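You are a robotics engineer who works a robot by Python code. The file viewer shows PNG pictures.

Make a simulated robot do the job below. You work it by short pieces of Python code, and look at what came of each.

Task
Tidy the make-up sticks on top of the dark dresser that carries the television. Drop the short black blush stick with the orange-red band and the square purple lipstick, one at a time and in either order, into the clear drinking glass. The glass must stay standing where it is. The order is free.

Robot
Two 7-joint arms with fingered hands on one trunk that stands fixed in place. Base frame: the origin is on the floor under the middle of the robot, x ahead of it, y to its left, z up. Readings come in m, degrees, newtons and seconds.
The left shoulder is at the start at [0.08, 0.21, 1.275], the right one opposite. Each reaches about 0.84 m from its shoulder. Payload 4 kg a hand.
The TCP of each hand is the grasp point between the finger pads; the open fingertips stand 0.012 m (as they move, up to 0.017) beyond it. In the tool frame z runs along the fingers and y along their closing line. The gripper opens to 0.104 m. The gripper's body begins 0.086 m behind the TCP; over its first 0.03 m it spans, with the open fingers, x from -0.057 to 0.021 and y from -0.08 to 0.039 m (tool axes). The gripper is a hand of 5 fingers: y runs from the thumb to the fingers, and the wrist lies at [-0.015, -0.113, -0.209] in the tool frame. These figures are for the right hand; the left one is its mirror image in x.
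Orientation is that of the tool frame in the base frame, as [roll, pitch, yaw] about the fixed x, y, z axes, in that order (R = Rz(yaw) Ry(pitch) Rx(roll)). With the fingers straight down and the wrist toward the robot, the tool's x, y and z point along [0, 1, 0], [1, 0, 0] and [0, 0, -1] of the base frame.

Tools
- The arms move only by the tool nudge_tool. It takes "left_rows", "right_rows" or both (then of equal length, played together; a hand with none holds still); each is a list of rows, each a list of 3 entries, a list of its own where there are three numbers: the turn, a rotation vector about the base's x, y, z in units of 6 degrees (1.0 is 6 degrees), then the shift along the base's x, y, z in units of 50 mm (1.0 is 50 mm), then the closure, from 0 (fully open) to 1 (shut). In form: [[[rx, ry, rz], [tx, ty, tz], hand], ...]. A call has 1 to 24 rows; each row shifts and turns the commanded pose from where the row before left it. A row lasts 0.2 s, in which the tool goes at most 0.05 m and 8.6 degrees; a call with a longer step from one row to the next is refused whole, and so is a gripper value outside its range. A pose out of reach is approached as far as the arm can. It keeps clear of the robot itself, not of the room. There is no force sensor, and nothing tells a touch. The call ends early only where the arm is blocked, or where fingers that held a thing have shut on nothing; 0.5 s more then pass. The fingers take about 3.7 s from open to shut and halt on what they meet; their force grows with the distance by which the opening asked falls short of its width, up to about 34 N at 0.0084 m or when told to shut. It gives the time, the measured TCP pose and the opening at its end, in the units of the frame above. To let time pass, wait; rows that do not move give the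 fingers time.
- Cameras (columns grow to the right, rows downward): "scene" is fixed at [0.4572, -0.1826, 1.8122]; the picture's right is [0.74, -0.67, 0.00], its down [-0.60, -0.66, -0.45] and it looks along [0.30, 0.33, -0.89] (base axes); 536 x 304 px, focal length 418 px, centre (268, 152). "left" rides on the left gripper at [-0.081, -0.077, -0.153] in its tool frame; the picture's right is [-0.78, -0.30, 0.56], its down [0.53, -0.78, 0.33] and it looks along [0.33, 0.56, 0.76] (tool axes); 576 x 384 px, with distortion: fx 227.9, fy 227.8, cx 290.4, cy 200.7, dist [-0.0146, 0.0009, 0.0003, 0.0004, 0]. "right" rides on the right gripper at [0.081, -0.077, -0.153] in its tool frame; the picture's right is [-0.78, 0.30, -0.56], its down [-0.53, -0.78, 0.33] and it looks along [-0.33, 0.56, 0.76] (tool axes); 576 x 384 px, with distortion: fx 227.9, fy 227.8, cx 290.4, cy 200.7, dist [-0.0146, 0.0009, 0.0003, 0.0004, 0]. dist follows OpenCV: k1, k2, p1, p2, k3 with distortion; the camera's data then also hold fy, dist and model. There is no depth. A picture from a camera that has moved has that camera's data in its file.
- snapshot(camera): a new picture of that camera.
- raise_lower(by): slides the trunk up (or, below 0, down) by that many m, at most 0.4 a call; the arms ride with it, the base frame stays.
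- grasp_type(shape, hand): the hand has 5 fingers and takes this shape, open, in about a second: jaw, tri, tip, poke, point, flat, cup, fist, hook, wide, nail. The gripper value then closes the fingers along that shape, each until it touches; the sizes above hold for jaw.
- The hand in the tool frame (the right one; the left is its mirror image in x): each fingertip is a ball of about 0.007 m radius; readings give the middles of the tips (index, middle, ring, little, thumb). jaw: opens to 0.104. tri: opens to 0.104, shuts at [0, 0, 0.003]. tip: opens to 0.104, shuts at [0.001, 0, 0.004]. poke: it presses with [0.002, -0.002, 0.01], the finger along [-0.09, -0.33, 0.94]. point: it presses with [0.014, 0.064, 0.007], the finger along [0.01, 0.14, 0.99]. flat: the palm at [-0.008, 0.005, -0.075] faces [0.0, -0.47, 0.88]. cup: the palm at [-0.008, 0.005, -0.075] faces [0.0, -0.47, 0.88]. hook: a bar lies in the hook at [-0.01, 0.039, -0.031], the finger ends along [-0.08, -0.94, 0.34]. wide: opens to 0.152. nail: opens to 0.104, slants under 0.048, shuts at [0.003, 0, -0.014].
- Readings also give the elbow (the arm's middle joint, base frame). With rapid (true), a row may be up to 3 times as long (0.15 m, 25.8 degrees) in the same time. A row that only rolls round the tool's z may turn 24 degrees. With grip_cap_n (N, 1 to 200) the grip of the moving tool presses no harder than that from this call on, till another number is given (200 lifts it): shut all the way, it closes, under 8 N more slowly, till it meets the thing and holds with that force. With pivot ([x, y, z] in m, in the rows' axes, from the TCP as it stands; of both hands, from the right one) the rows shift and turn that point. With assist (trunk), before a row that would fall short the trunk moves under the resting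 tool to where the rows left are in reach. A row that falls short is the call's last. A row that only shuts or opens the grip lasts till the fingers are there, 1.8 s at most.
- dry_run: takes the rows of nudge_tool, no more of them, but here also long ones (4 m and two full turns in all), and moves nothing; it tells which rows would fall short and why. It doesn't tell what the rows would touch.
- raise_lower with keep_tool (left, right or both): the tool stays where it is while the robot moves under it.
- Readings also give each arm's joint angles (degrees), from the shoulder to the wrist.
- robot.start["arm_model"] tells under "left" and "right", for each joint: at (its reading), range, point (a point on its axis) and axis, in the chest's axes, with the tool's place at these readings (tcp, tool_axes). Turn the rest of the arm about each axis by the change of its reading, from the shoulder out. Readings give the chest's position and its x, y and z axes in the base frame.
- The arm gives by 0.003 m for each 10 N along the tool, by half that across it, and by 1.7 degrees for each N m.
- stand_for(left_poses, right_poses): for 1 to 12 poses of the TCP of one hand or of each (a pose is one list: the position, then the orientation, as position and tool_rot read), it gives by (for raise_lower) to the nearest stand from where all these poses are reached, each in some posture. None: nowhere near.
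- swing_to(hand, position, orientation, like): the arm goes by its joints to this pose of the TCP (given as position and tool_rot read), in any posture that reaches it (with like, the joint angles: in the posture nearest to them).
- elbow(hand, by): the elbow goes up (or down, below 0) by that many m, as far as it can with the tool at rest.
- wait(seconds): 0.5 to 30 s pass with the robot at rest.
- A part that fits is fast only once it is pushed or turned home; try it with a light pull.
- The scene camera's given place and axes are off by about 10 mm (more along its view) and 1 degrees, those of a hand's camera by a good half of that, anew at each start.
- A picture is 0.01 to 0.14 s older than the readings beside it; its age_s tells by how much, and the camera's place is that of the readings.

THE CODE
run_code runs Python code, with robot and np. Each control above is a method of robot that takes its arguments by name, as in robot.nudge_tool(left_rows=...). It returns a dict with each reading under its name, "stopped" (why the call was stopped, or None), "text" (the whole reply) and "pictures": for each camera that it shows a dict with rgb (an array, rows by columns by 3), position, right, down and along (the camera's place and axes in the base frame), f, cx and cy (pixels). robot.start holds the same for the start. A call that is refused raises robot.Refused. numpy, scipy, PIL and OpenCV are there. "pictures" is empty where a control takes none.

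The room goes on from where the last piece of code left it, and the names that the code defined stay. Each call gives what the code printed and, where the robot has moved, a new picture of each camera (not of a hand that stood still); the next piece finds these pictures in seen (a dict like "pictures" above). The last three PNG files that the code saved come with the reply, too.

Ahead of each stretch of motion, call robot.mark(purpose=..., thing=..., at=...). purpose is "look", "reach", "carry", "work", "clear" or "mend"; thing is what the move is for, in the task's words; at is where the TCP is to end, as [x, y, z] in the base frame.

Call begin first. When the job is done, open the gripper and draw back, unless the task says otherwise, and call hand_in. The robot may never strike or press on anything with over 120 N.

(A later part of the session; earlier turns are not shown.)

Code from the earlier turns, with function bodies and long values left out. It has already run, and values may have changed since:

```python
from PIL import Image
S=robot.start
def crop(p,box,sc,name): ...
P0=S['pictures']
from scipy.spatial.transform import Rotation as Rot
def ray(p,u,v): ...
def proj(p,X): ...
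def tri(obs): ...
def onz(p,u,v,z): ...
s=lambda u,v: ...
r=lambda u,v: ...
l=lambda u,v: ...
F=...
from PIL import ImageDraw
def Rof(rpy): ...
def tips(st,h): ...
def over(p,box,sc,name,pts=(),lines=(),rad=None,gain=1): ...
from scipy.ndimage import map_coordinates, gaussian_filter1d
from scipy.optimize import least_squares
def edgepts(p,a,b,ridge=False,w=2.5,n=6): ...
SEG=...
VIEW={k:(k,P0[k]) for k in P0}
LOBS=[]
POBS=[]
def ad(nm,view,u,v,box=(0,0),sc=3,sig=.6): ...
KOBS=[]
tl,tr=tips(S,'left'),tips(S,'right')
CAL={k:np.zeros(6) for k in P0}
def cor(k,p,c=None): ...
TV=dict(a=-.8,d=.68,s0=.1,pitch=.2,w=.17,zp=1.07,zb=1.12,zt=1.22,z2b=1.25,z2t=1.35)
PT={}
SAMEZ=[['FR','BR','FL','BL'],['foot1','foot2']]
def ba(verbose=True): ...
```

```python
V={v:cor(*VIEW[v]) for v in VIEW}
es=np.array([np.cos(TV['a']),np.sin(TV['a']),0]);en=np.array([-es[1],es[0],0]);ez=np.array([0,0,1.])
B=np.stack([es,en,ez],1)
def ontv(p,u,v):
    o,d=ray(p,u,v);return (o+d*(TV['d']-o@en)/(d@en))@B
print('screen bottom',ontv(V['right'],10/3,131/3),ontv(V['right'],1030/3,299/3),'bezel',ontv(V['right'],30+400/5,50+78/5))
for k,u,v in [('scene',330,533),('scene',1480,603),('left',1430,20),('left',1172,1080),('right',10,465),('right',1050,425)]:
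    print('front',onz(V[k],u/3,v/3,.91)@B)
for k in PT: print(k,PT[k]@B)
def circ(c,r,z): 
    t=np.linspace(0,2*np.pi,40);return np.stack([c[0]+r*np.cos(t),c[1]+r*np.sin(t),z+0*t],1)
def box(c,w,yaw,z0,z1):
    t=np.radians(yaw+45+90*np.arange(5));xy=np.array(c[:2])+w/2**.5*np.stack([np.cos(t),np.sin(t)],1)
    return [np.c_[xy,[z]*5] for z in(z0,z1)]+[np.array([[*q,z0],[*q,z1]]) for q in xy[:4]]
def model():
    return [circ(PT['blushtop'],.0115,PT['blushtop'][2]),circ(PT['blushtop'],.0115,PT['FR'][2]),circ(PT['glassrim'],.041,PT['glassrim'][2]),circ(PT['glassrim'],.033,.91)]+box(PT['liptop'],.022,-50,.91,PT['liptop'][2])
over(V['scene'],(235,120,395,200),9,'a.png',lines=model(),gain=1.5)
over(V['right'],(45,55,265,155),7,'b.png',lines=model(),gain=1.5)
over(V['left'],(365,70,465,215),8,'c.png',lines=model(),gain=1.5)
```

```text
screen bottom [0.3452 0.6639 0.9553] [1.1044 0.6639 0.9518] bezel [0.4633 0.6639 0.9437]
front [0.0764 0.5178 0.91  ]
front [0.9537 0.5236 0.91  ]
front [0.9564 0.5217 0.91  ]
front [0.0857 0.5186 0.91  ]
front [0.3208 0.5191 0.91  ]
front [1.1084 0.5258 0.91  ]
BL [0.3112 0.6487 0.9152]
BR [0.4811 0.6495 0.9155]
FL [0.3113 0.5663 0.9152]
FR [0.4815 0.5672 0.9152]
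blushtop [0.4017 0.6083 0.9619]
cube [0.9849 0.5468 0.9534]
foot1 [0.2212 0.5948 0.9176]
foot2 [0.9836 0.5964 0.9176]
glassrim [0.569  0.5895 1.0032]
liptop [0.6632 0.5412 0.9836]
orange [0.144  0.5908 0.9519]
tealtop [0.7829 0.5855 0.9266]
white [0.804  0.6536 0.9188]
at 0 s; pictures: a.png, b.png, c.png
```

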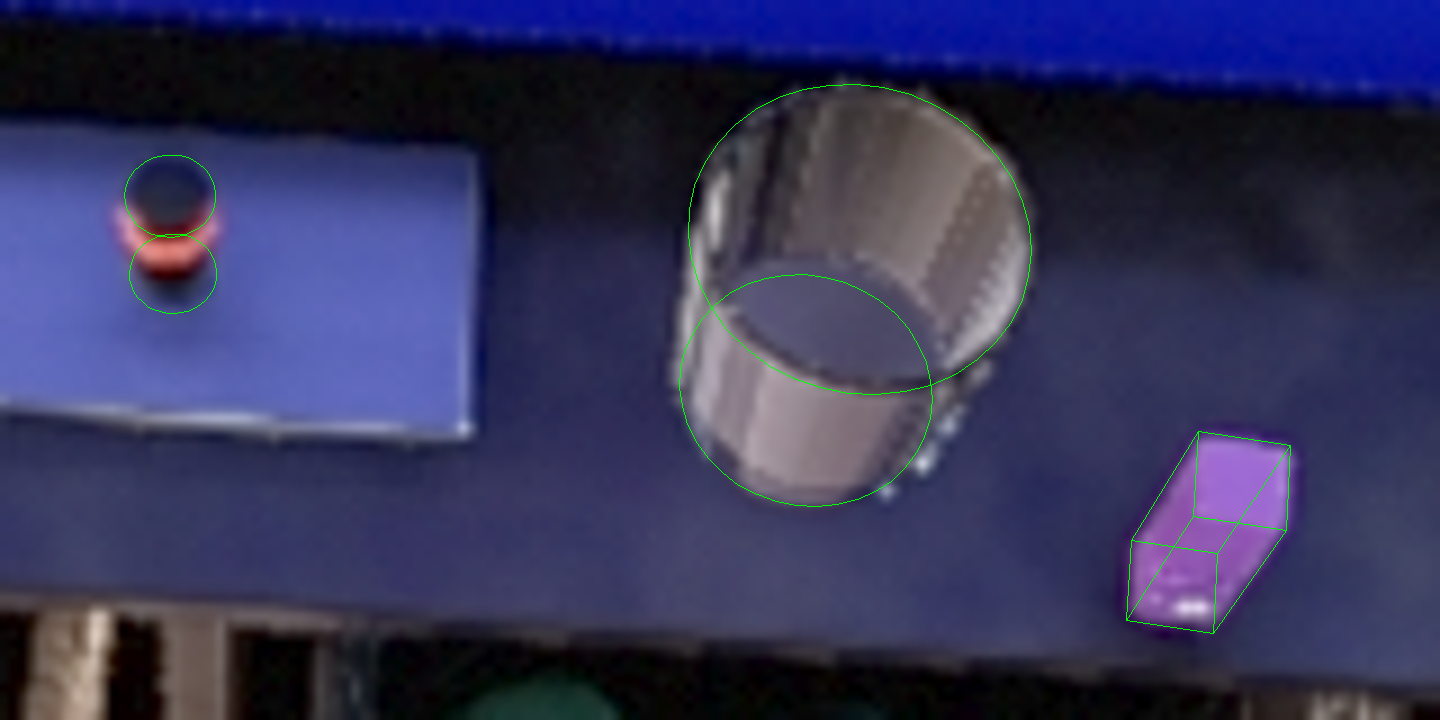

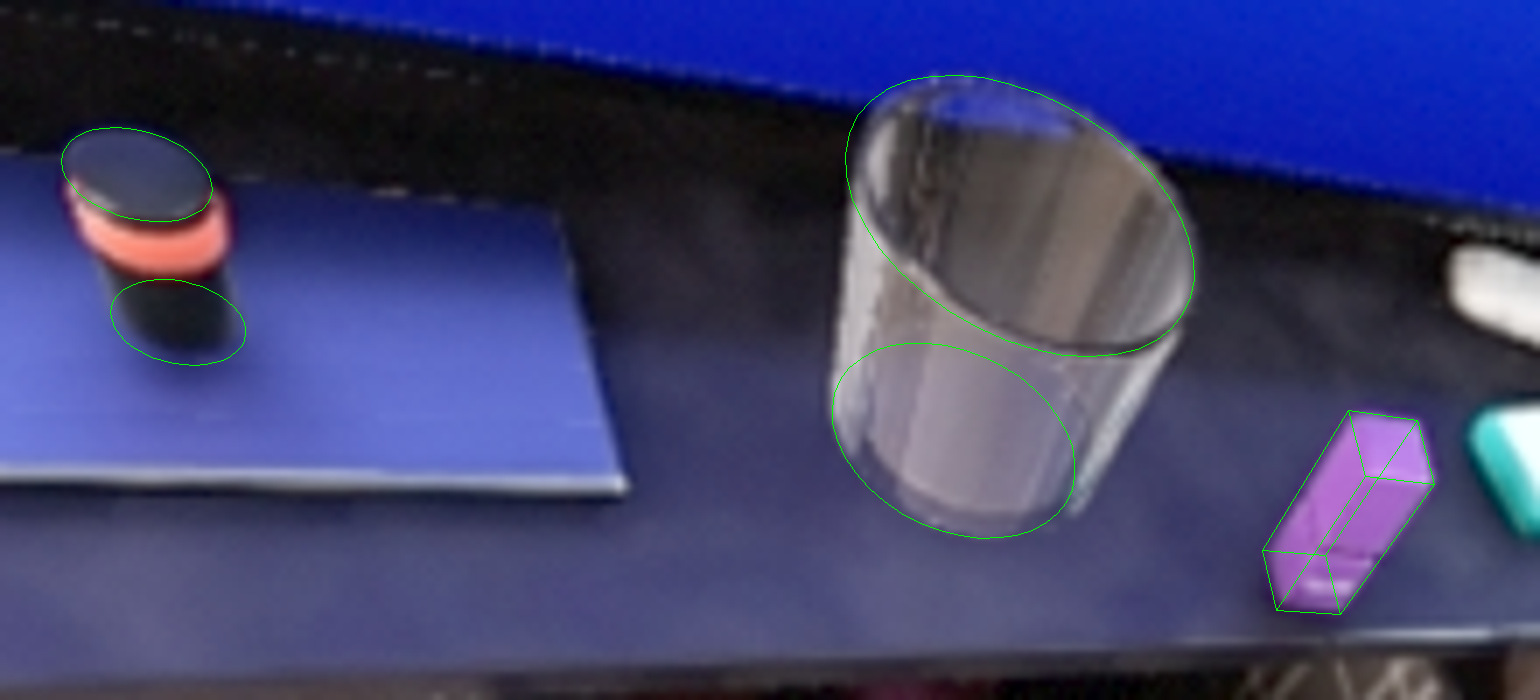

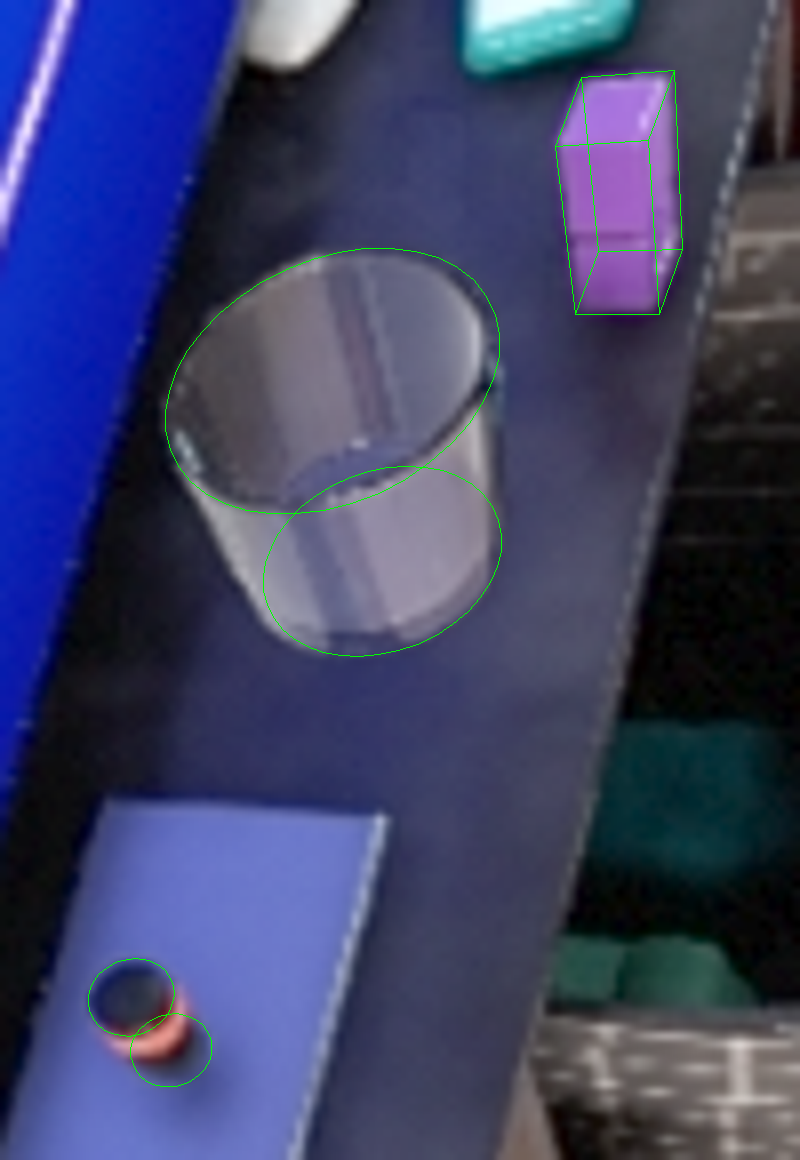

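```python
def Rg(phi,th,pitch=0):
    p,t=np.radians([phi,th]);y=np.array([np.cos(p),np.sin(p),0]);u=np.array([-y[1],y[0],0])
    z=np.sin(t)*u-np.cos(t)*ez;R=np.stack([np.cross(y,z),y,z],1)
    return Rot.from_rotvec(-u*np.radians(pitch)).as_matrix()@R
def rpy(R): return Rot.from_matrix(R).as_euler('xyz',degrees=True)
def fk(h,q,chest):
    m=S['arm_model'][h];R=np.eye(3);t=np.zeros(3);pts=[]
    for a,p,d in zip(m['axis'],m['point'],np.radians(np.array(q)-m['at'])):
        p=np.array(p);pts.append(R@p+t);Rj=Rot.from_rotvec(np.array(a)*d).as_matrix()
        t=R@(p-Rj@p)+t;R=R@Rj
    C=np.array(S['chest axes']).T
    return C@(R@m['tcp']+t)+chest,C@R@np.array(m['tool_axes']).T,np.array(pts)@C.T+chest
def ik(h,p,R,chest,q0):
    rg=np.array(S['arm_model'][h]['range']);q0=np.clip(q0,rg[:,0]+.1,rg[:,1]-.1)
    def f(q):
        a,b,_=fk(h,q,chest);return np.r_[(a-p)*1000,Rot.from_matrix(b@R.T).as_rotvec()*200,(q-q0)*.005]
    o=least_squares(f,q0,bounds=(rg[:,0],rg[:,1]));return o.x,np.linalg.norm(o.fun[:6])
ch=np.array(S['chest position'])
print(fk('right',S['right_joint angles'],ch)[0],fk('left',S['left_joint angles'],ch)[2])
lip=PT['liptop'].copy();bl=PT['blushtop'].copy();gl=PT['glassrim'].copy()
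for dz in (0,-.06,-.10,-.14,-.18):
    for nm,p,R in [('lip45',lip-[0,0,.015],Rg(-50,45)),('lip55',lip-[0,0,.015],Rg(-50,55)),('gl',gl+[0,0,.035],Rg(-42,50)),('bl',bl-[0,0,.012],Rg(-30,40))]:
        q,e=ik('right',p,R,ch+[0,0,dz],np.array(S['right_joint angles']));P=fk('right',q,ch+[0,0,dz])[2]
        print(dz,nm,q.round(0),round(e,1),'elbow',P[3].round(2),'wrist',P[5].round(3))
poses=[[*(lip-[0,0,.015]),*rpy(Rg(-50,52))],[*(gl+[0,0,.035]),*rpy(Rg(-42,52))],[*(bl-[0,0,.012]),*rpy(Rg(-30,40))]]
print(robot.stand_for(right_poses=[[float(x) for x in p] for p in poses])['text'])
```

```text
[ 0.57   -0.1731  1.1807] [[0.0801 0.2098 1.3456]
 [0.0801 0.2098 1.2756]
 [0.1613 0.2487 1.276 ]
 [0.3464 0.3486 1.2599]
 [0.3681 0.304  1.3445]
 [0.4498 0.2312 1.5167]
 [0.492  0.2313 1.4608]]
0 lip45 [-10.  73. -53.   2.  14. -24. 106.] 11.5 elbow [ 0.36 -0.18  1.18] wrist [ 0.645 -0.104  1.105]
0 lip55 [ -9.  70. -52.   2.  -2. -15. 125.] 3.5 elbow [ 0.36 -0.18  1.16] wrist [ 0.637 -0.115  1.077]
0 gl [-12.  68. -28.  23.  -4. -35.  99.] 0.0 elbow [ 0.35 -0.16  1.15] wrist [ 0.621 -0.035  1.161]
0 bl [-24.  60. -33.  28.  -6. -41. 100.] 0.0 elbow [ 0.31 -0.12  1.11] wrist [0.543 0.077 1.101]
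-0.06 lip45 [ -9.  77. -39.   5.   7. -31.  98.] 0.0 elbow [ 0.37 -0.18  1.14] wrist [ 0.657 -0.101  1.106]
-0.06 lip55 [ -5.  68. -27.  19.  -9. -27. 105.] 0.0 elbow [ 0.35 -0.19  1.09] wrist [ 0.641 -0.115  1.076]
-0.06 gl [-11.  72. -27.  29.  -1. -43.  94.] 0.0 elbow [ 0.36 -0.16  1.1 ] wrist [ 0.621 -0.035  1.161]
-0.06 bl [-22.  62. -32.  37.  -3. -50.  95.] 0.0 elbow [ 0.32 -0.12  1.06] wrist [0.543 0.077 1.101]
-0.1 lip45 [ -7.  78. -34.  13.   4. -38.  94.] 0.0 elbow [ 0.37 -0.19  1.1 ] wrist [ 0.657 -0.101  1.106]
-0.1 lip55 [ -5.  69. -24.  25.  -6. -33. 100.] 0.0 elbow [ 0.35 -0.2   1.05] wrist [ 0.641 -0.115  1.076]
-0.1 gl [-11.  75. -26.  30.   1. -48.  92.] 0.0 elbow [ 0.36 -0.16  1.08] wrist [ 0.621 -0.035  1.161]
-0.1 bl [-22.  65. -31.  40.  -1. -56.  92.] 0.0 elbow [ 0.33 -0.12  1.03] wrist [0.543 0.077 1.101]
-0.14 lip45 [ -6.  80. -32.  16.   5. -44.  91.] 0.0 elbow [ 0.37 -0.19  1.07] wrist [ 0.657 -0.101  1.106]
-0.14 lip55 [ -4.  71. -24.  28.  -3. -38.  96.] 0.0 elbow [ 0.36 -0.2   1.02] wrist [ 0.641 -0.115  1.076]
-0.14 gl [-11.  79. -26.  30.   4. -51.  90.] 0.0 elbow [ 0.37 -0.16  1.06] wrist [ 0.621 -0.035  1.161]
-0.14 bl [-21.  68. -30.  42.   1. -60.  90.] 0.0 elbow [ 0.34 -0.12  1.01] wrist [0.543 0.077 1.101]
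-0.18 lip45 [ -6.  84. -31.  17.   7. -47.  89.] 0.0 elbow [ 0.38 -0.19  1.05] wrist [ 0.657 -0.101  1.106]
-0.18 lip55 [ -4.  74. -24.  30.  -1. -43.  94.] 0.0 elbow [ 0.36 -0.2   1.  ] wrist [ 0.641 -0.115  1.076]
-0.18 gl [-12.  84. -27.  28.   6. -54.  88.] 0.0 elbow [ 0.37 -0.16  1.05] wrist [ 0.621 -0.035  1.161]
-0.18 bl [-21.  72. -30.  43.   2. -64.  88.] 0.0 elbow [ 0.34 -0.12  0.99] wrist [0.543 0.077 1.101]
by: None
at 0 s; pictures: scene
```

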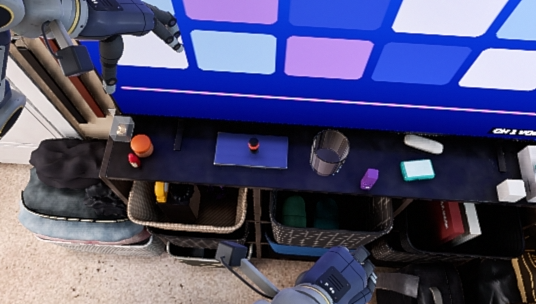

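```python
def pose(p,R): return [float(x) for x in (*p,*rpy(R))]
for nm,p,R in [('lip45',lip-[0,0,.015],Rg(-50,45)),('lip55',lip-[0,0,.015],Rg(-50,55)),('lip65',lip-[0,0,.015],Rg(-50,65)),('lip75',lip-[0,0,.015],Rg(-50,75)),('gl',gl+[0,0,.035],Rg(-42,50)),('gl',gl+[0,0,.035],Rg(-45,60)),('bl',bl-[0,0,.012],Rg(-30,40)),('bl',bl-[0,0,.012],Rg(-30,50))]:
    print(nm,robot.stand_for(right_poses=[pose(p,R)])['text'])
def row(p0,R0,p1,R1,g): return [(np.degrees(Rot.from_matrix(R1@R0.T).as_rotvec())/6).tolist(),((np.array(p1)-p0)/.05).tolist(),float(g)]
pR,RR=np.array(S['right_position']),Rof(S['right_tool_rot'])
for nm,p,R in [('lip55',lip-[0,0,.015],Rg(-50,55)),('lip65',lip-[0,0,.015],Rg(-50,65)),('gl',gl+[0,0,.035],Rg(-42,50)),('bl',bl-[0,0,.012],Rg(-30,45))]:
    print(nm,robot.dry_run(right_rows=[row(pR,RR,p,R,0)])['text'])
```

```text
lip45 by: None
lip55 by: -0.2
lip65 by: -0.2
lip75 by: -0.2
gl by: -0.1
gl by: -0.1
bl by: -0.1
bl by: -0.2
lip55 every row is in reach
right fingertips at the last pose, as now bent (base frame): [[0.892, -0.127, 0.972], [0.886, -0.133, 0.958], [0.876, -0.142, 0.946], [0.856, -0.156, 0.945], [0.814, -0.04, 0.968]]
lip65 every row is in reach
right fingertips at the last pose, as now bent (base frame): [[0.892, -0.127, 0.973], [0.888, -0.132, 0.957], [0.879, -0.139, 0.944], [0.86, -0.152, 0.938], [0.814, -0.04, 0.968]]
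gl every row is in reach
right fingertips at the last pose, as now bent (base frame): [[0.865, -0.019, 1.041], [0.859, -0.028, 1.028], [0.85, -0.038, 1.017], [0.832, -0.055, 1.018], [0.775, 0.055, 1.037]]
bl every row is in reach
right fingertips at the last pose, as now bent (base frame): [[0.766, 0.123, 0.953], [0.762, 0.112, 0.94], [0.754, 0.1, 0.931], [0.74, 0.08, 0.933], [0.663, 0.177, 0.949]]
at 0 s; pictures: scene
```

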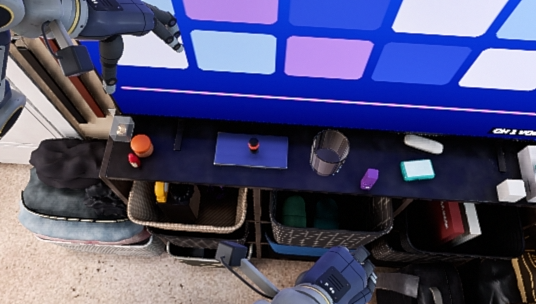

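```python
from scipy.spatial.transform import Slerp
from scipy.interpolate import PchipInterpolator
st=S;G=0.
def cur(): return np.array(st['right_position']),Rof(st['right_tool_rot'])
def path(wps,n,ts=None):
    p0,R0=cur();W=[(p0,R0,G)]+wps
    if ts is None:
        d=np.r_[0,np.cumsum([np.linalg.norm(b[0]-a[0])+1e-4 for a,b in zip(W,W[1:])])];ts=d/d[-1]
    u=np.linspace(0,1,n+1);u=np.clip(.25*u+.75*(3*u**2-2*u**3),0,1)
    P=PchipInterpolator(ts,np.array([w[0] for w in W])@B)(u)@B.T
    Rs=Slerp(ts,Rot.from_matrix([w[1] for w in W]))(u).as_matrix();g=np.interp(u,ts,[w[2] for w in W])
    return [row(P[i],Rs[i],P[i+1],Rs[i+1],g[i+1]) for i in range(n)],P,Rs
def show():
    print({k:st[k] for k in('stopped','clock','right_position','right_tool_rot','right_width','right_fingertips','right_joint angles','left_position','chest position')})
def go(rows,**k):
    global st,G
    st=robot.nudge_tool(right_rows=rows,**k);G=rows[-1][2];show()
RL=Rg(-50,55);pL=lip-[0,0,.013];pre=pL-.065*RL[:,2]
robot.mark(purpose='reach',thing='square purple lipstick',at=pL.tolist())
st=robot.grasp_type(shape='tri',hand='right');show()
st=robot.raise_lower(by=-.10);show()
rows,P,Rs=path([(pre,RL,.5)],14)
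d=robot.dry_run(right_rows=rows);print(d['text'])
if 'every row' in d['text']: go(rows)
```

```text
{'stopped': None, 'clock': 0.9, 'right_position': [0.5734, -0.1728, 1.1787], 'right_tool_rot': [-180.0, 0.0, 90.0], 'right_width': 0.1023, 'right_fingertips': [[0.0086, 0.0581, 0.0036], [-0.0094, 0.0593, 0.0039], [-0.0252, -0.0079, -0.0502], [-0.0374, -0.0068, -0.0563], [0.0006, -0.0586, 0.0019]], 'right_joint angles': [17.3, 66.3, -28.3, 90.6, 25.0, -111.3, 22.1], 'left_position': [0.5676, 0.2169, 1.305], 'chest position': [0.0042, 0.0001, 1.2755]}
{'stopped': None, 'clock': 2.7, 'right_position': [0.5727, -0.1724, 1.0777], 'right_tool_rot': [-180.0, 0.0, 90.0], 'right_width': 0.1023, 'right_fingertips': [[0.0086, 0.0581, 0.0036], [-0.0094, 0.0593, 0.0039], [-0.0251, -0.0072, -0.0532], [-0.0357, -0.0095, -0.0625], [-0.0005, -0.0595, 0.0021]], 'right_joint angles': [17.2, 66.4, -28.3, 90.5, 25.0, -111.4, 22.1], 'left_position': [0.5671, 0.2162, 1.2058], 'chest position': [0.004, 0.0006, 1.176]}
every row is in reach
right fingertips at the last pose, as now bent (base frame): [[0.854, -0.16, 1.015], [0.847, -0.167, 1.0], [0.761, -0.153, 1.02], [0.75, -0.16, 1.015], [0.774, -0.074, 1.008]]
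{'stopped': None, 'clock': 6.4, 'right_position': [0.8112, -0.1207, 1.0094], 'right_tool_rot': [-179.9, -54.9, 40.0], 'right_width': 0.0522, 'right_fingertips': [[0.009, 0.0326, 0.0043], [-0.009, 0.0319, 0.0046], [-0.0251, -0.0074, -0.0562], [-0.0366, -0.0079, -0.0616], [0.0004, -0.0341, 0.0028]], 'right_joint angles': [-0.5, 58.8, -14.1, 51.5, -4.6, -48.4, 85.7], 'left_position': [0.5664, 0.2161, 1.2049], 'chest position': [0.0035, 0.001, 1.1752]}
at 6 s; pictures: scene, right, left
```

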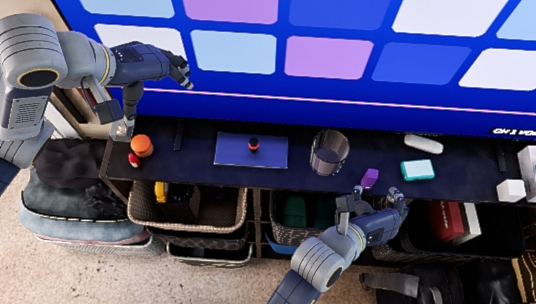

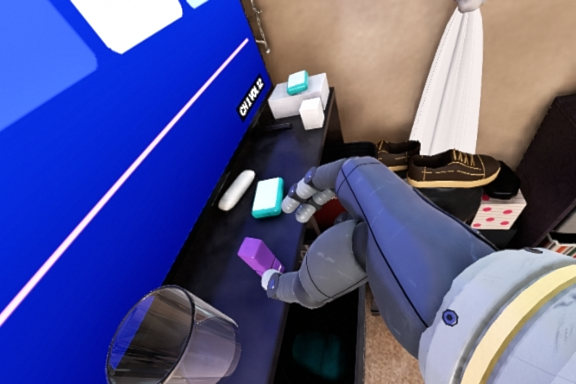

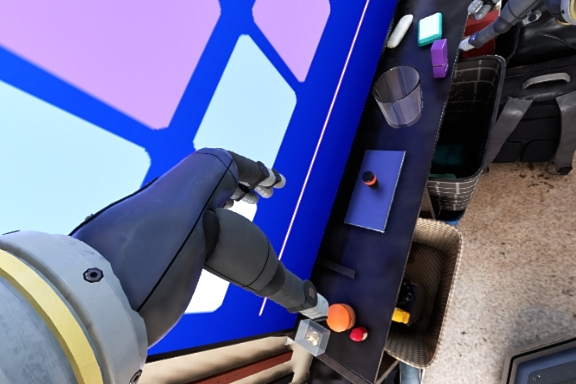

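```python
P1=dict(seen);S1=st
for k in P1: VIEW[k+'1']=(k,P1[k])
V={v:cor(*VIEW[v]) for v in VIEW}
over(V['right1'],(90,150,350,384),5,'a.png',tips(st,'right'),lines=model(),rad=.007,gain=1.4)
over(V['scene1'],(300,120,440,240),9,'b.png',tips(st,'right'),lines=model(),rad=.007,gain=1.4)
over(V['left1'],(330,0,530,240),5,'c.png',tips(st,'right'),lines=model(),rad=.007,gain=1.4)
```

```text
at 6 s; pictures: a.png, b.png, c.png
```

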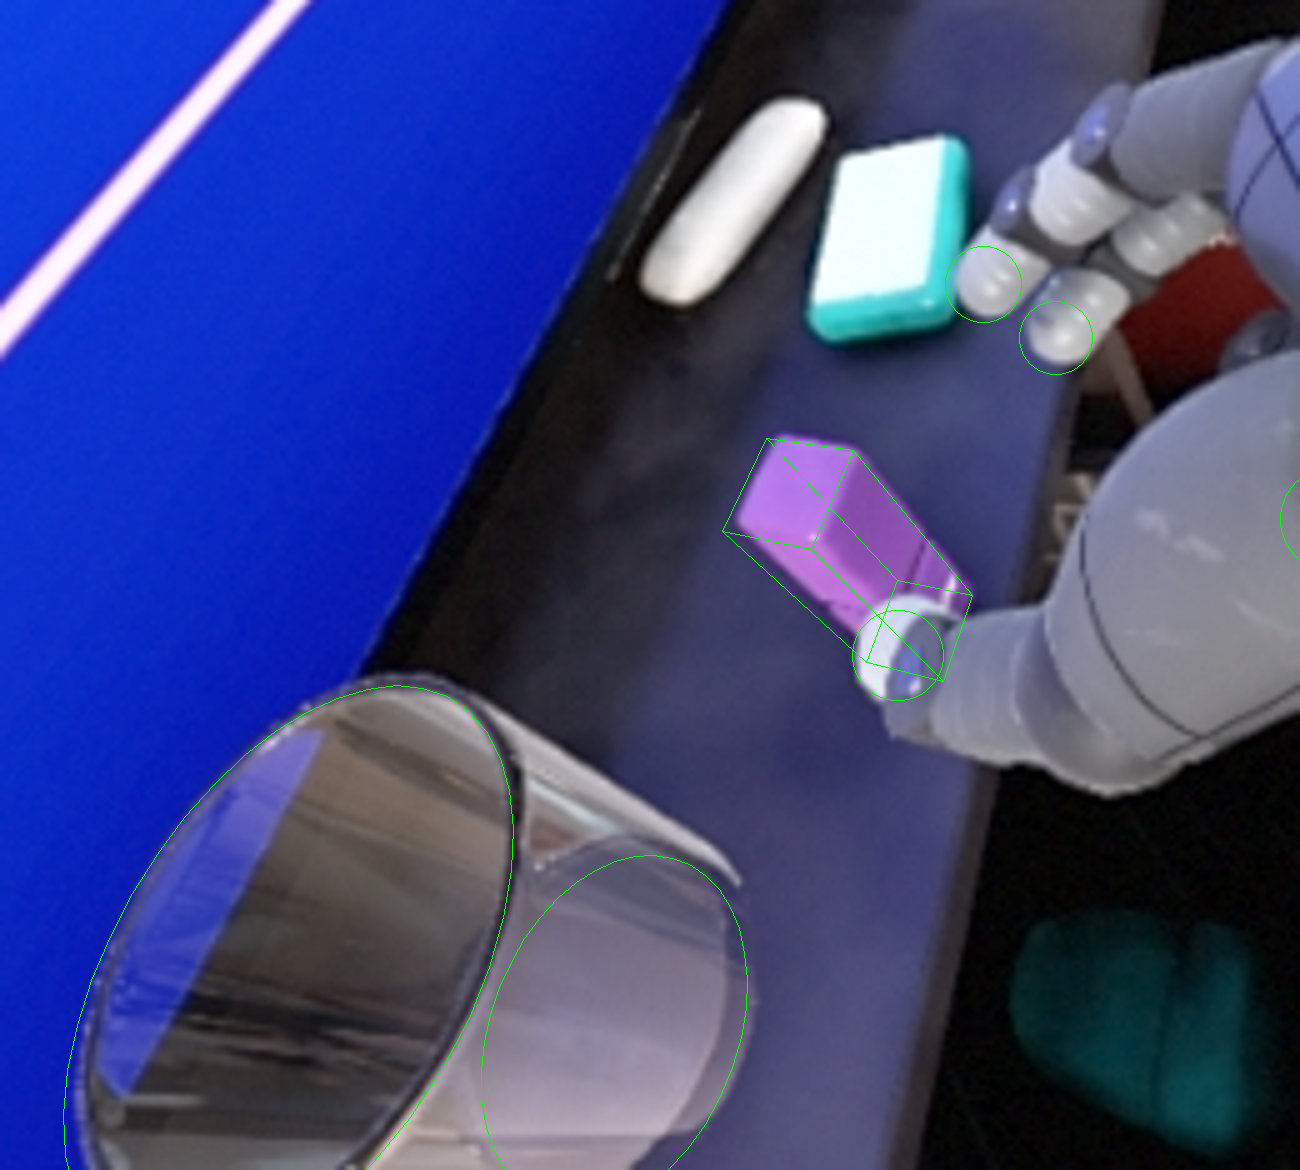

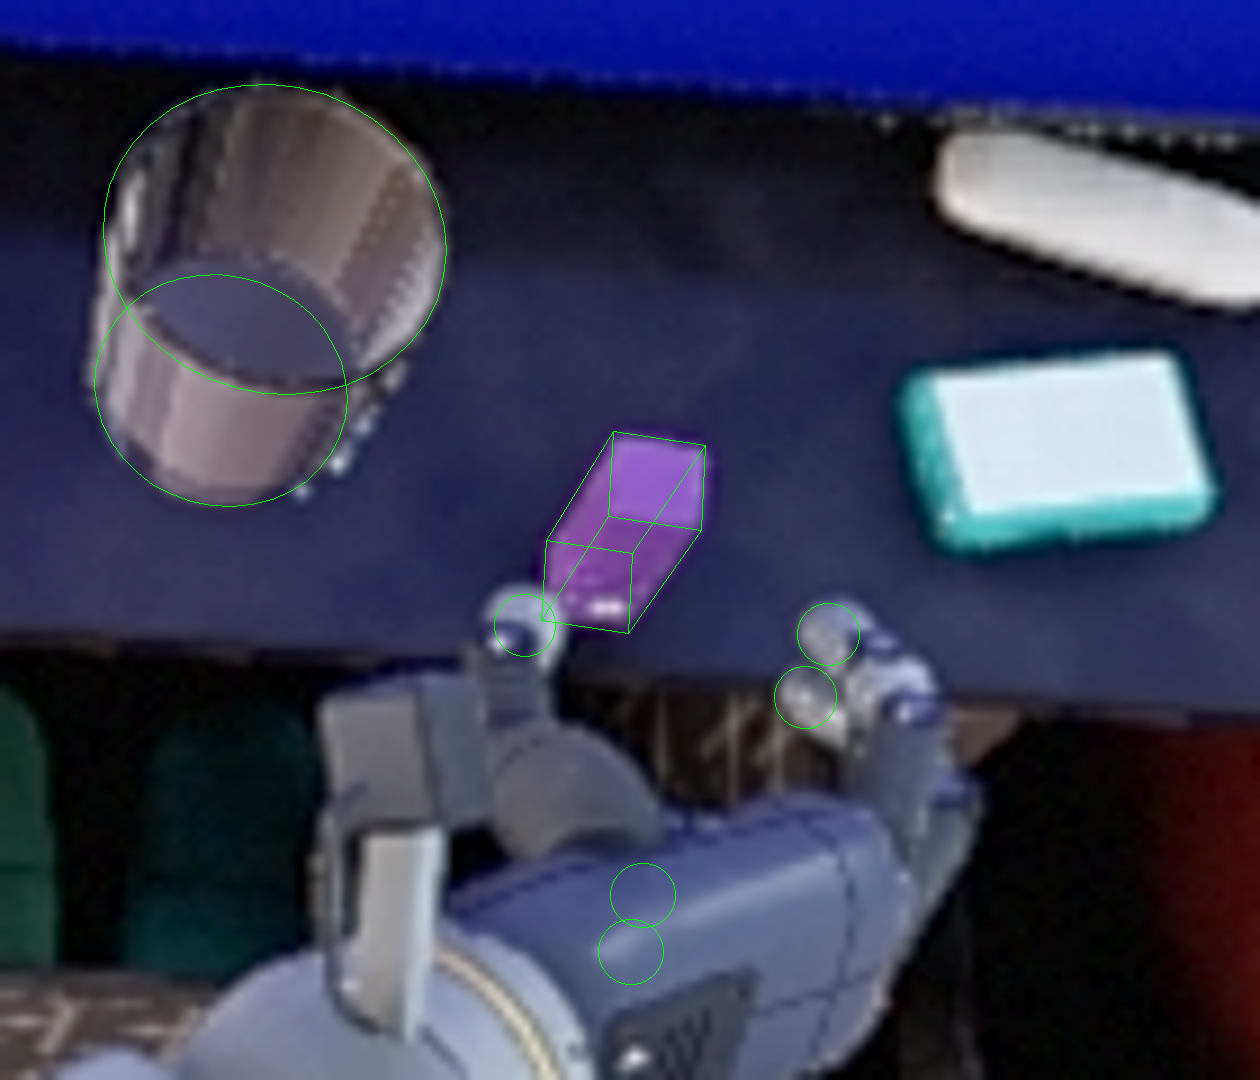

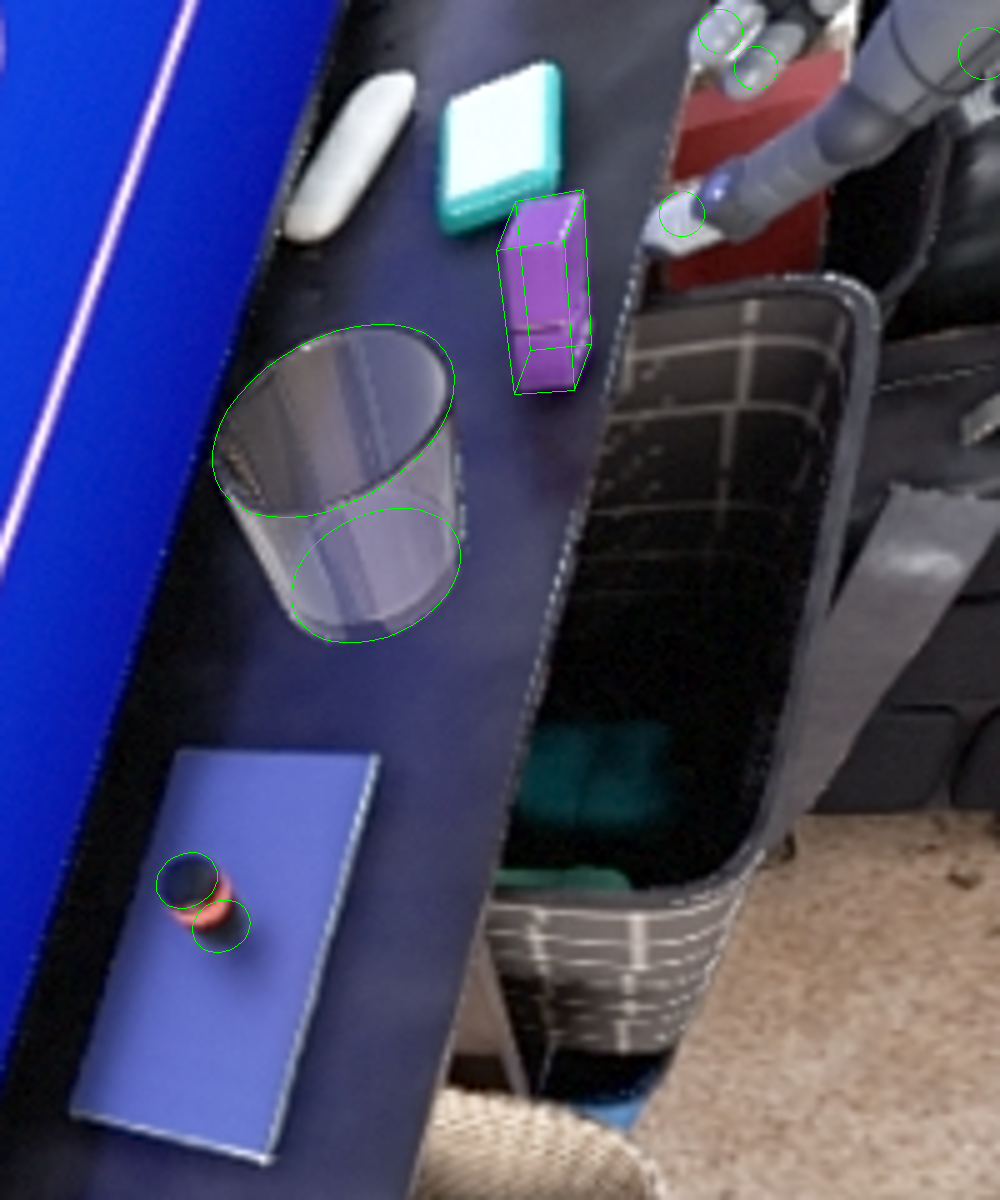

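```python
ad('liptop','right1',795,491,(90,150),5);ad('tealtop','right1',885,220,(90,150),5);ad('white','right1',735,195,(90,150),5,1.5)
for nm,u,v in[('liptop',541,221),('tealtop',498,132),('blushtop',188,880),('FR',380,754),('BR',181,748),('BL',71,1114),('FL',272,1164)]: ad(nm,'left1',u,v,(330,0),5)
LOBS.append(('right1','zp',edgepts(P1['right'],(10,311),(243,45),True,w=7,n=10)))
t=tips(st,'right')
KOBS+= [('right1',t[0],90+988/5,150+283/5,1),('right1',t[1],90+1060/5,150+333/5,1),('scene1',t[0],300+832/9,120+632/9,1),('scene1',t[4],300+526/9,120+624/9,1)]
ba()
lip=PT['liptop'].copy()
pL=lip-[0,0,.016]-.004*RL[:,2];print(pL)
robot.mark(purpose='reach',thing='square purple lipstick',at=pL.tolist())
rows,P,Rs=path([(pL,RL,.58)],6)
go(rows)
err=np.linalg.norm(cur()[0]-pL);print(err)
Z=[0.,0.,0.]
if err<.003 and not st['stopped']: go([[Z,Z,1.],[Z,Z,1.]],grip_cap_n=10)
```

```text
{'scene': array([-0.0051, -0.0036,  0.0009, -0.0373,  0.0068, -0.019 ]), 'right': array([ 0.0023, -0.002 , -0.0057, -0.0089, -0.0015, -0.0006]), 'left': array([-0.    ,  0.0063, -0.0047, -0.005 , -0.0032,  0.015 ])}
{'a': np.float64(-0.7873), 'd': np.float64(0.6628), 's0': np.float64(0.1297), 'pitch': np.float64(0.1634), 'w': np.float64(0.1455), 'zp': np.float64(1.0678), 'zb': np.float64(1.1494), 'zt': np.float64(1.2619), 'z2b': np.float64(1.2869), 'z2t': np.float64(1.3988)}
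BL [0.6768 0.2366 0.9187] [0.0017 0.0015 0.0027] [('scene', 1.0), ('left', 0.5), ('left1', 0.4)]
BR [0.797  0.1172 0.9191] [0.002  0.001  0.0026] [('scene', 0.6), ('right', 1.0), ('left', 0.6), ('left1', 0.6)]
FL [0.6187 0.1786 0.9187] [0.0014 0.0012 0.0027] [('scene', 0.0), ('left', 0.6), ('left1', 0.7)]
FR [0.7393 0.0593 0.9187] [0.0016 0.0009 0.0026] [('scene', 0.3), ('right', 0.5), ('left', 0.6), ('left1', 0.5)]
blushtop [0.7128 0.1447 0.9642] [0.0016 0.0011 0.0026] [('scene', 0.4), ('right', 0.2), ('left', 0.0), ('left1', 0.2)]
cube [ 1.0794 -0.3099  0.956 ] [0.0068 0.0026 0.0072] [('scene', 0.8), ('right', 1.1)]
foot1 [0.5761 0.2627 0.9207] [0.0017 0.0021 0.0044] [('scene', 0.3), ('left', 0.3)]
foot2 [ 1.1132 -0.274   0.9206] [0.0048 0.0023 0.0043] [('scene', 0.4), ('left', 0.4), ('right', 0.1)]
glassrim [0.817  0.0137 1.0057] [0.0033 0.0013 0.004 ] [('scene', 0.9), ('right', 0.7), ('left', 0.6)]
liptop [ 0.8488 -0.0867  0.9861] [0.0018 0.0006 0.002 ] [('scene', 0.4), ('right', 0.2), ('left', 0.2), ('right1', 0.3), ('left1', 0.1)]
orange [0.519  0.3145 0.9546] [0.0017 0.0046 0.0098] [('scene', 0.3), ('left', 0.2)]
tealtop [ 0.9639 -0.141   0.9297] [0.0026 0.0009 0.0025] [('scene', 0.2), ('right', 1.3), ('left', 0.3), ('right1', 0.7), ('left1', 0.7)]
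white [ 1.0272 -0.1072  0.9221] [0.0048 0.0014 0.0045] [('scene', 0.5), ('right', 0.5), ('left', 0.2), ('right1', 0.3)]
lines rms 0.11114666938736027 tips [[0.2, -0.1], [0.6, -0.8], [0.8, 0.1], [0.2, -0.8], [-0.1, 0.6], [0.2, 0.3], [0.5, 0.9], [-0.2, -0.9], [-0.6, -0.2], [-1.1, -0.3], [-0.3, -0.3], [-0.3, 0.3], [-0.2, -0.3], [0.1, -0.4]]
[ 0.8463 -0.0888  0.9724]
{'stopped': None, 'clock': 8.1, 'right_position': [0.8452, -0.0887, 0.9703], 'right_tool_rot': [-179.6, -54.9, 39.8], 'right_width': 0.0438, 'right_fingertips': [[0.0094, 0.0295, 0.0046], [-0.0091, 0.0287, 0.0044], [-0.0251, -0.0074, -0.0562], [-0.0366, -0.0079, -0.0616], [-0.0003, -0.0289, 0.003]], 'right_joint angles': [-5.6, 65.2, -14.3, 31.4, -10.5, -36.2, 93.7], 'left_position': [0.5663, 0.2162, 1.2049], 'chest position': [0.0035, 0.0011, 1.1752]}
0.002348396134257143
{'stopped': None, 'clock': 10.2, 'right_position': [0.8453, -0.0887, 0.9705], 'right_tool_rot': [-179.6, -54.9, 39.9], 'right_width': 0.0141, 'right_fingertips': [[0.0078, 0.0127, 0.0036], [-0.0079, 0.013, 0.0036], [-0.0251, -0.0066, -0.0624], [-0.0364, -0.0073, -0.0678], [0.0007, -0.0175, 0.0035]], 'right_joint angles': [-5.5, 65.2, -14.3, 31.4, -10.5, -36.2, 93.7], 'left_position': [0.5664, 0.2162, 1.2049], 'chest position': [0.0036, 0.0011, 1.1752]}
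at 10 s; pictures: scene, right
```

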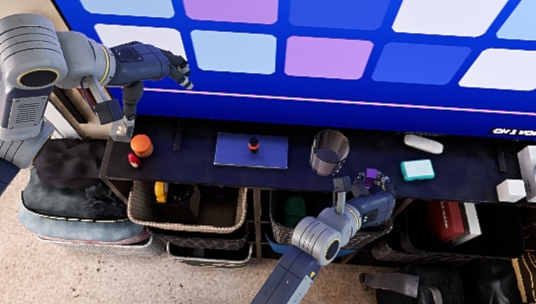

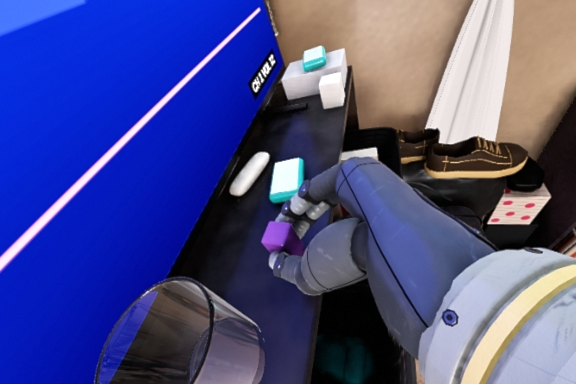

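```python
P2=dict(seen);S2=st
for k in ('scene','right'): VIEW[k+'2']=(k,P2[k])
V={v:cor(*VIEW[v]) for v in VIEW}
ZT=.914
def model():
    return [circ(PT['blushtop'],.0115,PT['blushtop'][2]),circ(PT['blushtop'],.0115,PT['FR'][2]),circ(PT['glassrim'],.041,PT['glassrim'][2]),circ(PT['glassrim'],.033,ZT)]+box(PT['liptop'],.021,-50,ZT,PT['liptop'][2])
over(V['right2'],(90,150,350,384),5,'a.png',tips(st,'right'),lines=model(),rad=.007,gain=1.4)
over(V['scene2'],(340,150,410,220),14,'b.png',gain=1.4)
o=robot.snapshot(camera='left');print(o['text'])
over(cor('left',o['pictures']['left']),(400,10,510,110),9,'c.png',gain=1.4)
```

```text
taken
at 10 s; pictures: a.png, b.png, c.png
```

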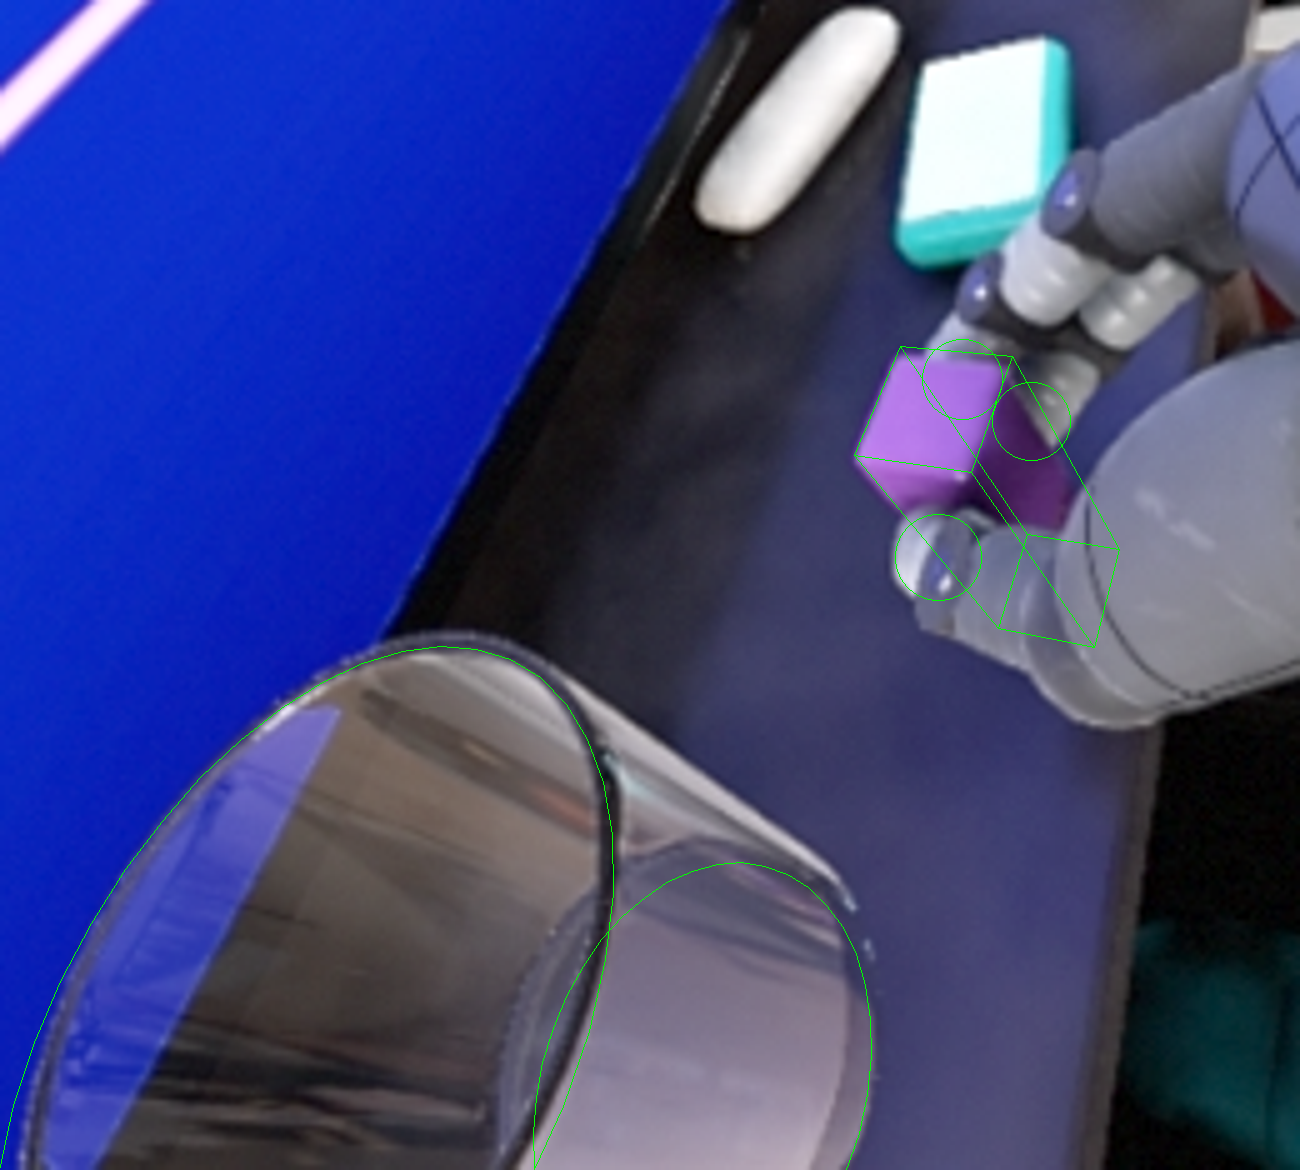

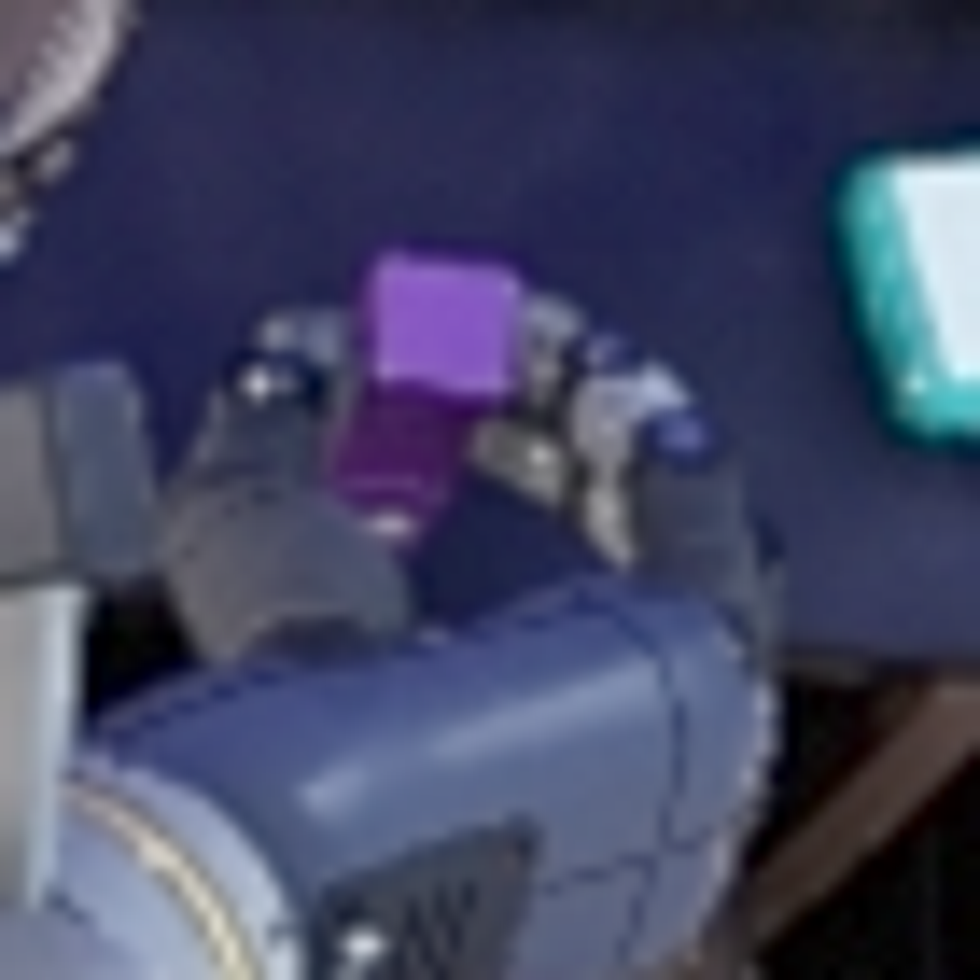

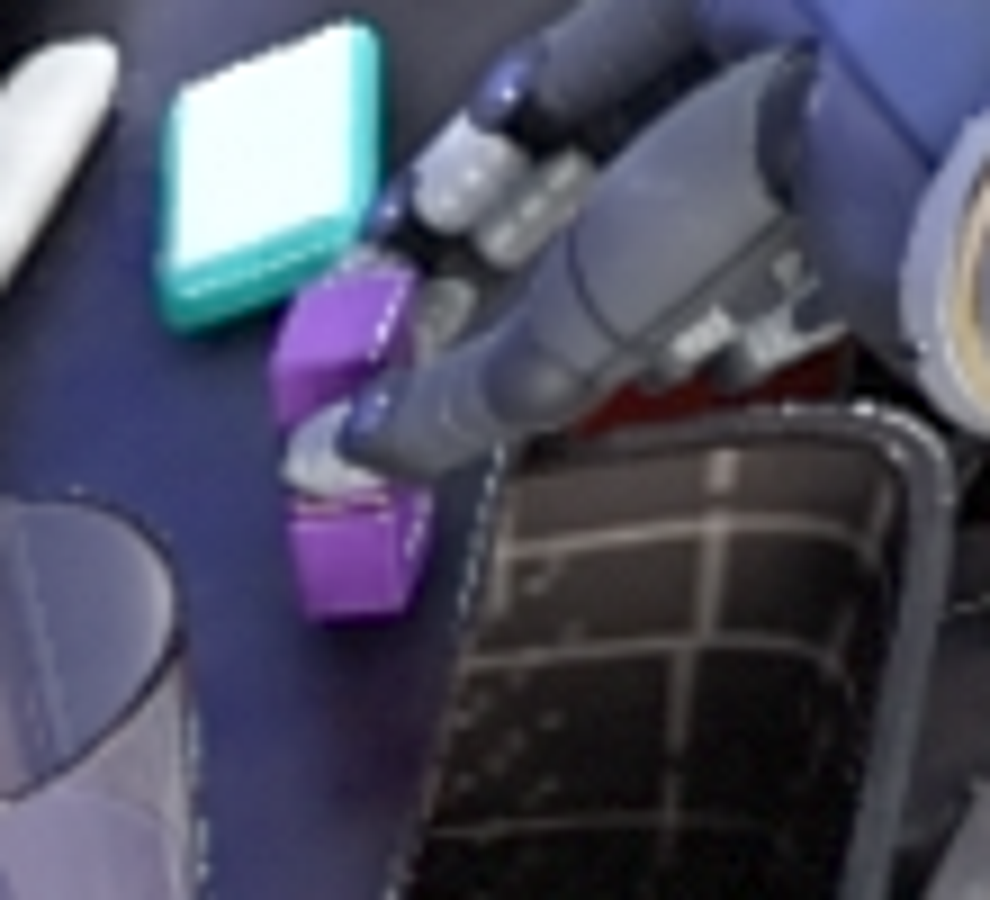

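```python
RIM=[('right2',(90,150),5,[(22,1140),(50,1020),(100,925),(180,805),(260,722),(340,665),(450,632),(540,655),(590,715),(620,810),(618,900),(590,1010),(540,1130)]),
('right1',(90,150),5,[(78,1120),(90,1000),(130,910),(200,800),(300,712),(400,673),(470,690),(510,740),(524,810),(510,910),(460,1030),(400,1125)]),
('scene',(235,120),9,[(690,230),(850,83),(1033,240),(870,392)]),('right',(45,55),7,[(850,160),(955,76),(1197,260),(1090,355)]),('left1',(330,0),5,[(213,455),(375,325),(453,380),(290,516)])]
def f(x): return [np.linalg.norm(onz(V[v],b[0]+u/s_,b[1]+w/s_,x[2])[:2]-x[:2])-x[3] for v,b,s_,L in RIM for u,w in L]
o=least_squares(f,[*PT['glassrim'],.041]);print(o.x,np.std(o.fun));gl=o.x[:3].copy();gr=o.x[3]
p0,R0=cur()
RD=Rg(-45,52)
drop=gl+.009*es-.004*RD[:,2];drop[2]=gl[2]+.030
ov=drop.copy();ov[2]=gl[2]+.057+.018
robot.mark(purpose='carry',thing='square purple lipstick',at=drop.tolist())
rows,P,Rs=path([(p0+[0,0,.065],RL,1.),(p0+[0,0,.112]+.22*(ov-p0)*[1,1,0],Rg(-49,55),1.),(ov,RD,1.)],14)
print(P@B);print(gl@B)
d=robot.dry_run(right_rows=rows);print(d['text'])
if 'every row' in d['text']: go(rows)
```

```text
[0.8198 0.0134 1.0038 0.0408] 0.0006052205405956918
[[0.6607 0.5347 0.9705]
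 [0.6607 0.5347 0.9763]
 [0.6607 0.5347 0.9858]
 [0.6607 0.5347 0.9985]
 [0.6607 0.5347 1.0133]
 [0.6607 0.5347 1.0297]
 [0.6593 0.5356 1.0487]
 [0.6528 0.5397 1.0705]
 [0.6439 0.5452 1.0823]
 [0.6338 0.5516 1.0825]
 [0.6213 0.5594 1.0822]
 [0.6081 0.5677 1.0815]
 [0.5957 0.5755 1.0806]
 [0.5857 0.5818 1.0796]
 [0.5795 0.5857 1.0788]]
[0.5705 0.5888 1.0038]
every row is in reach
right fingertips at the last pose, as now bent (base frame): [[0.839, 0.001, 1.085], [0.833, -0.007, 1.072], [0.774, -0.036, 1.099], [0.766, -0.043, 1.093], [0.813, 0.019, 1.079]]
{'stopped': None, 'clock': 14.2, 'right_position': [0.8241, 0.0045, 1.0815], 'right_tool_rot': [179.3, -52.0, 45.3], 'right_width': 0.0138, 'right_fingertips': [[0.0083, 0.0127, 0.0053], [-0.0089, 0.0138, 0.004], [-0.0255, -0.0044, -0.0662], [-0.0367, -0.0049, -0.0712], [0.0007, -0.0175, 0.0035]], 'right_joint angles': [-13.3, 76.2, -15.8, 33.7, -8.0, -52.0, 90.8], 'left_position': [0.5663, 0.2162, 1.2051], 'chest position': [0.0042, 0.0006, 1.1757]}
at 14 s; pictures: scene, right
```

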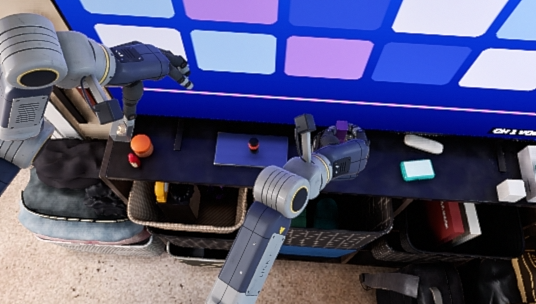

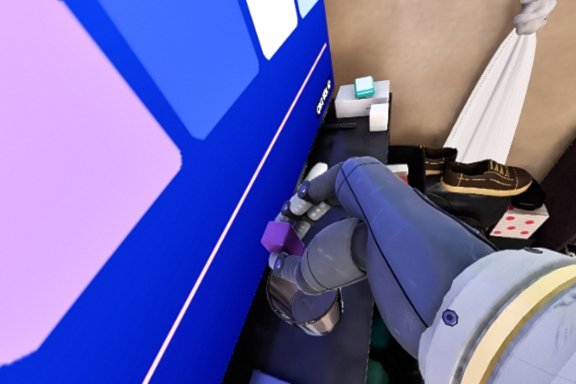

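```python
P3=dict(seen);S3=st
P3['left']=robot.snapshot(camera='left')['pictures']['left']
def held(L,Sg):
    pg,Rg_=np.array(Sg['right_position']),Rof(Sg['right_tool_rot']);p,R=cur()
    return [(np.array(x)-pg)@Rg_@R.T+p for x in L]
M=held(box(lip,.021,-50,ZT,lip[2]),S2)+[circ(gl,gr,gl[2])]
print((M[0][:4].mean(0)-gl)@B)
over(cor('left',P3['left']),(340,0,490,140),7,'a.png',tips(st,'right'),lines=M,rad=.007,gain=1.4)
over(cor('right',P3['right']),(230,170,380,350),6,'b.png',lines=M,gain=1.4)
```

```text
[ 0.0108 -0.0021  0.0211]
at 14 s; pictures: a.png, b.png
```

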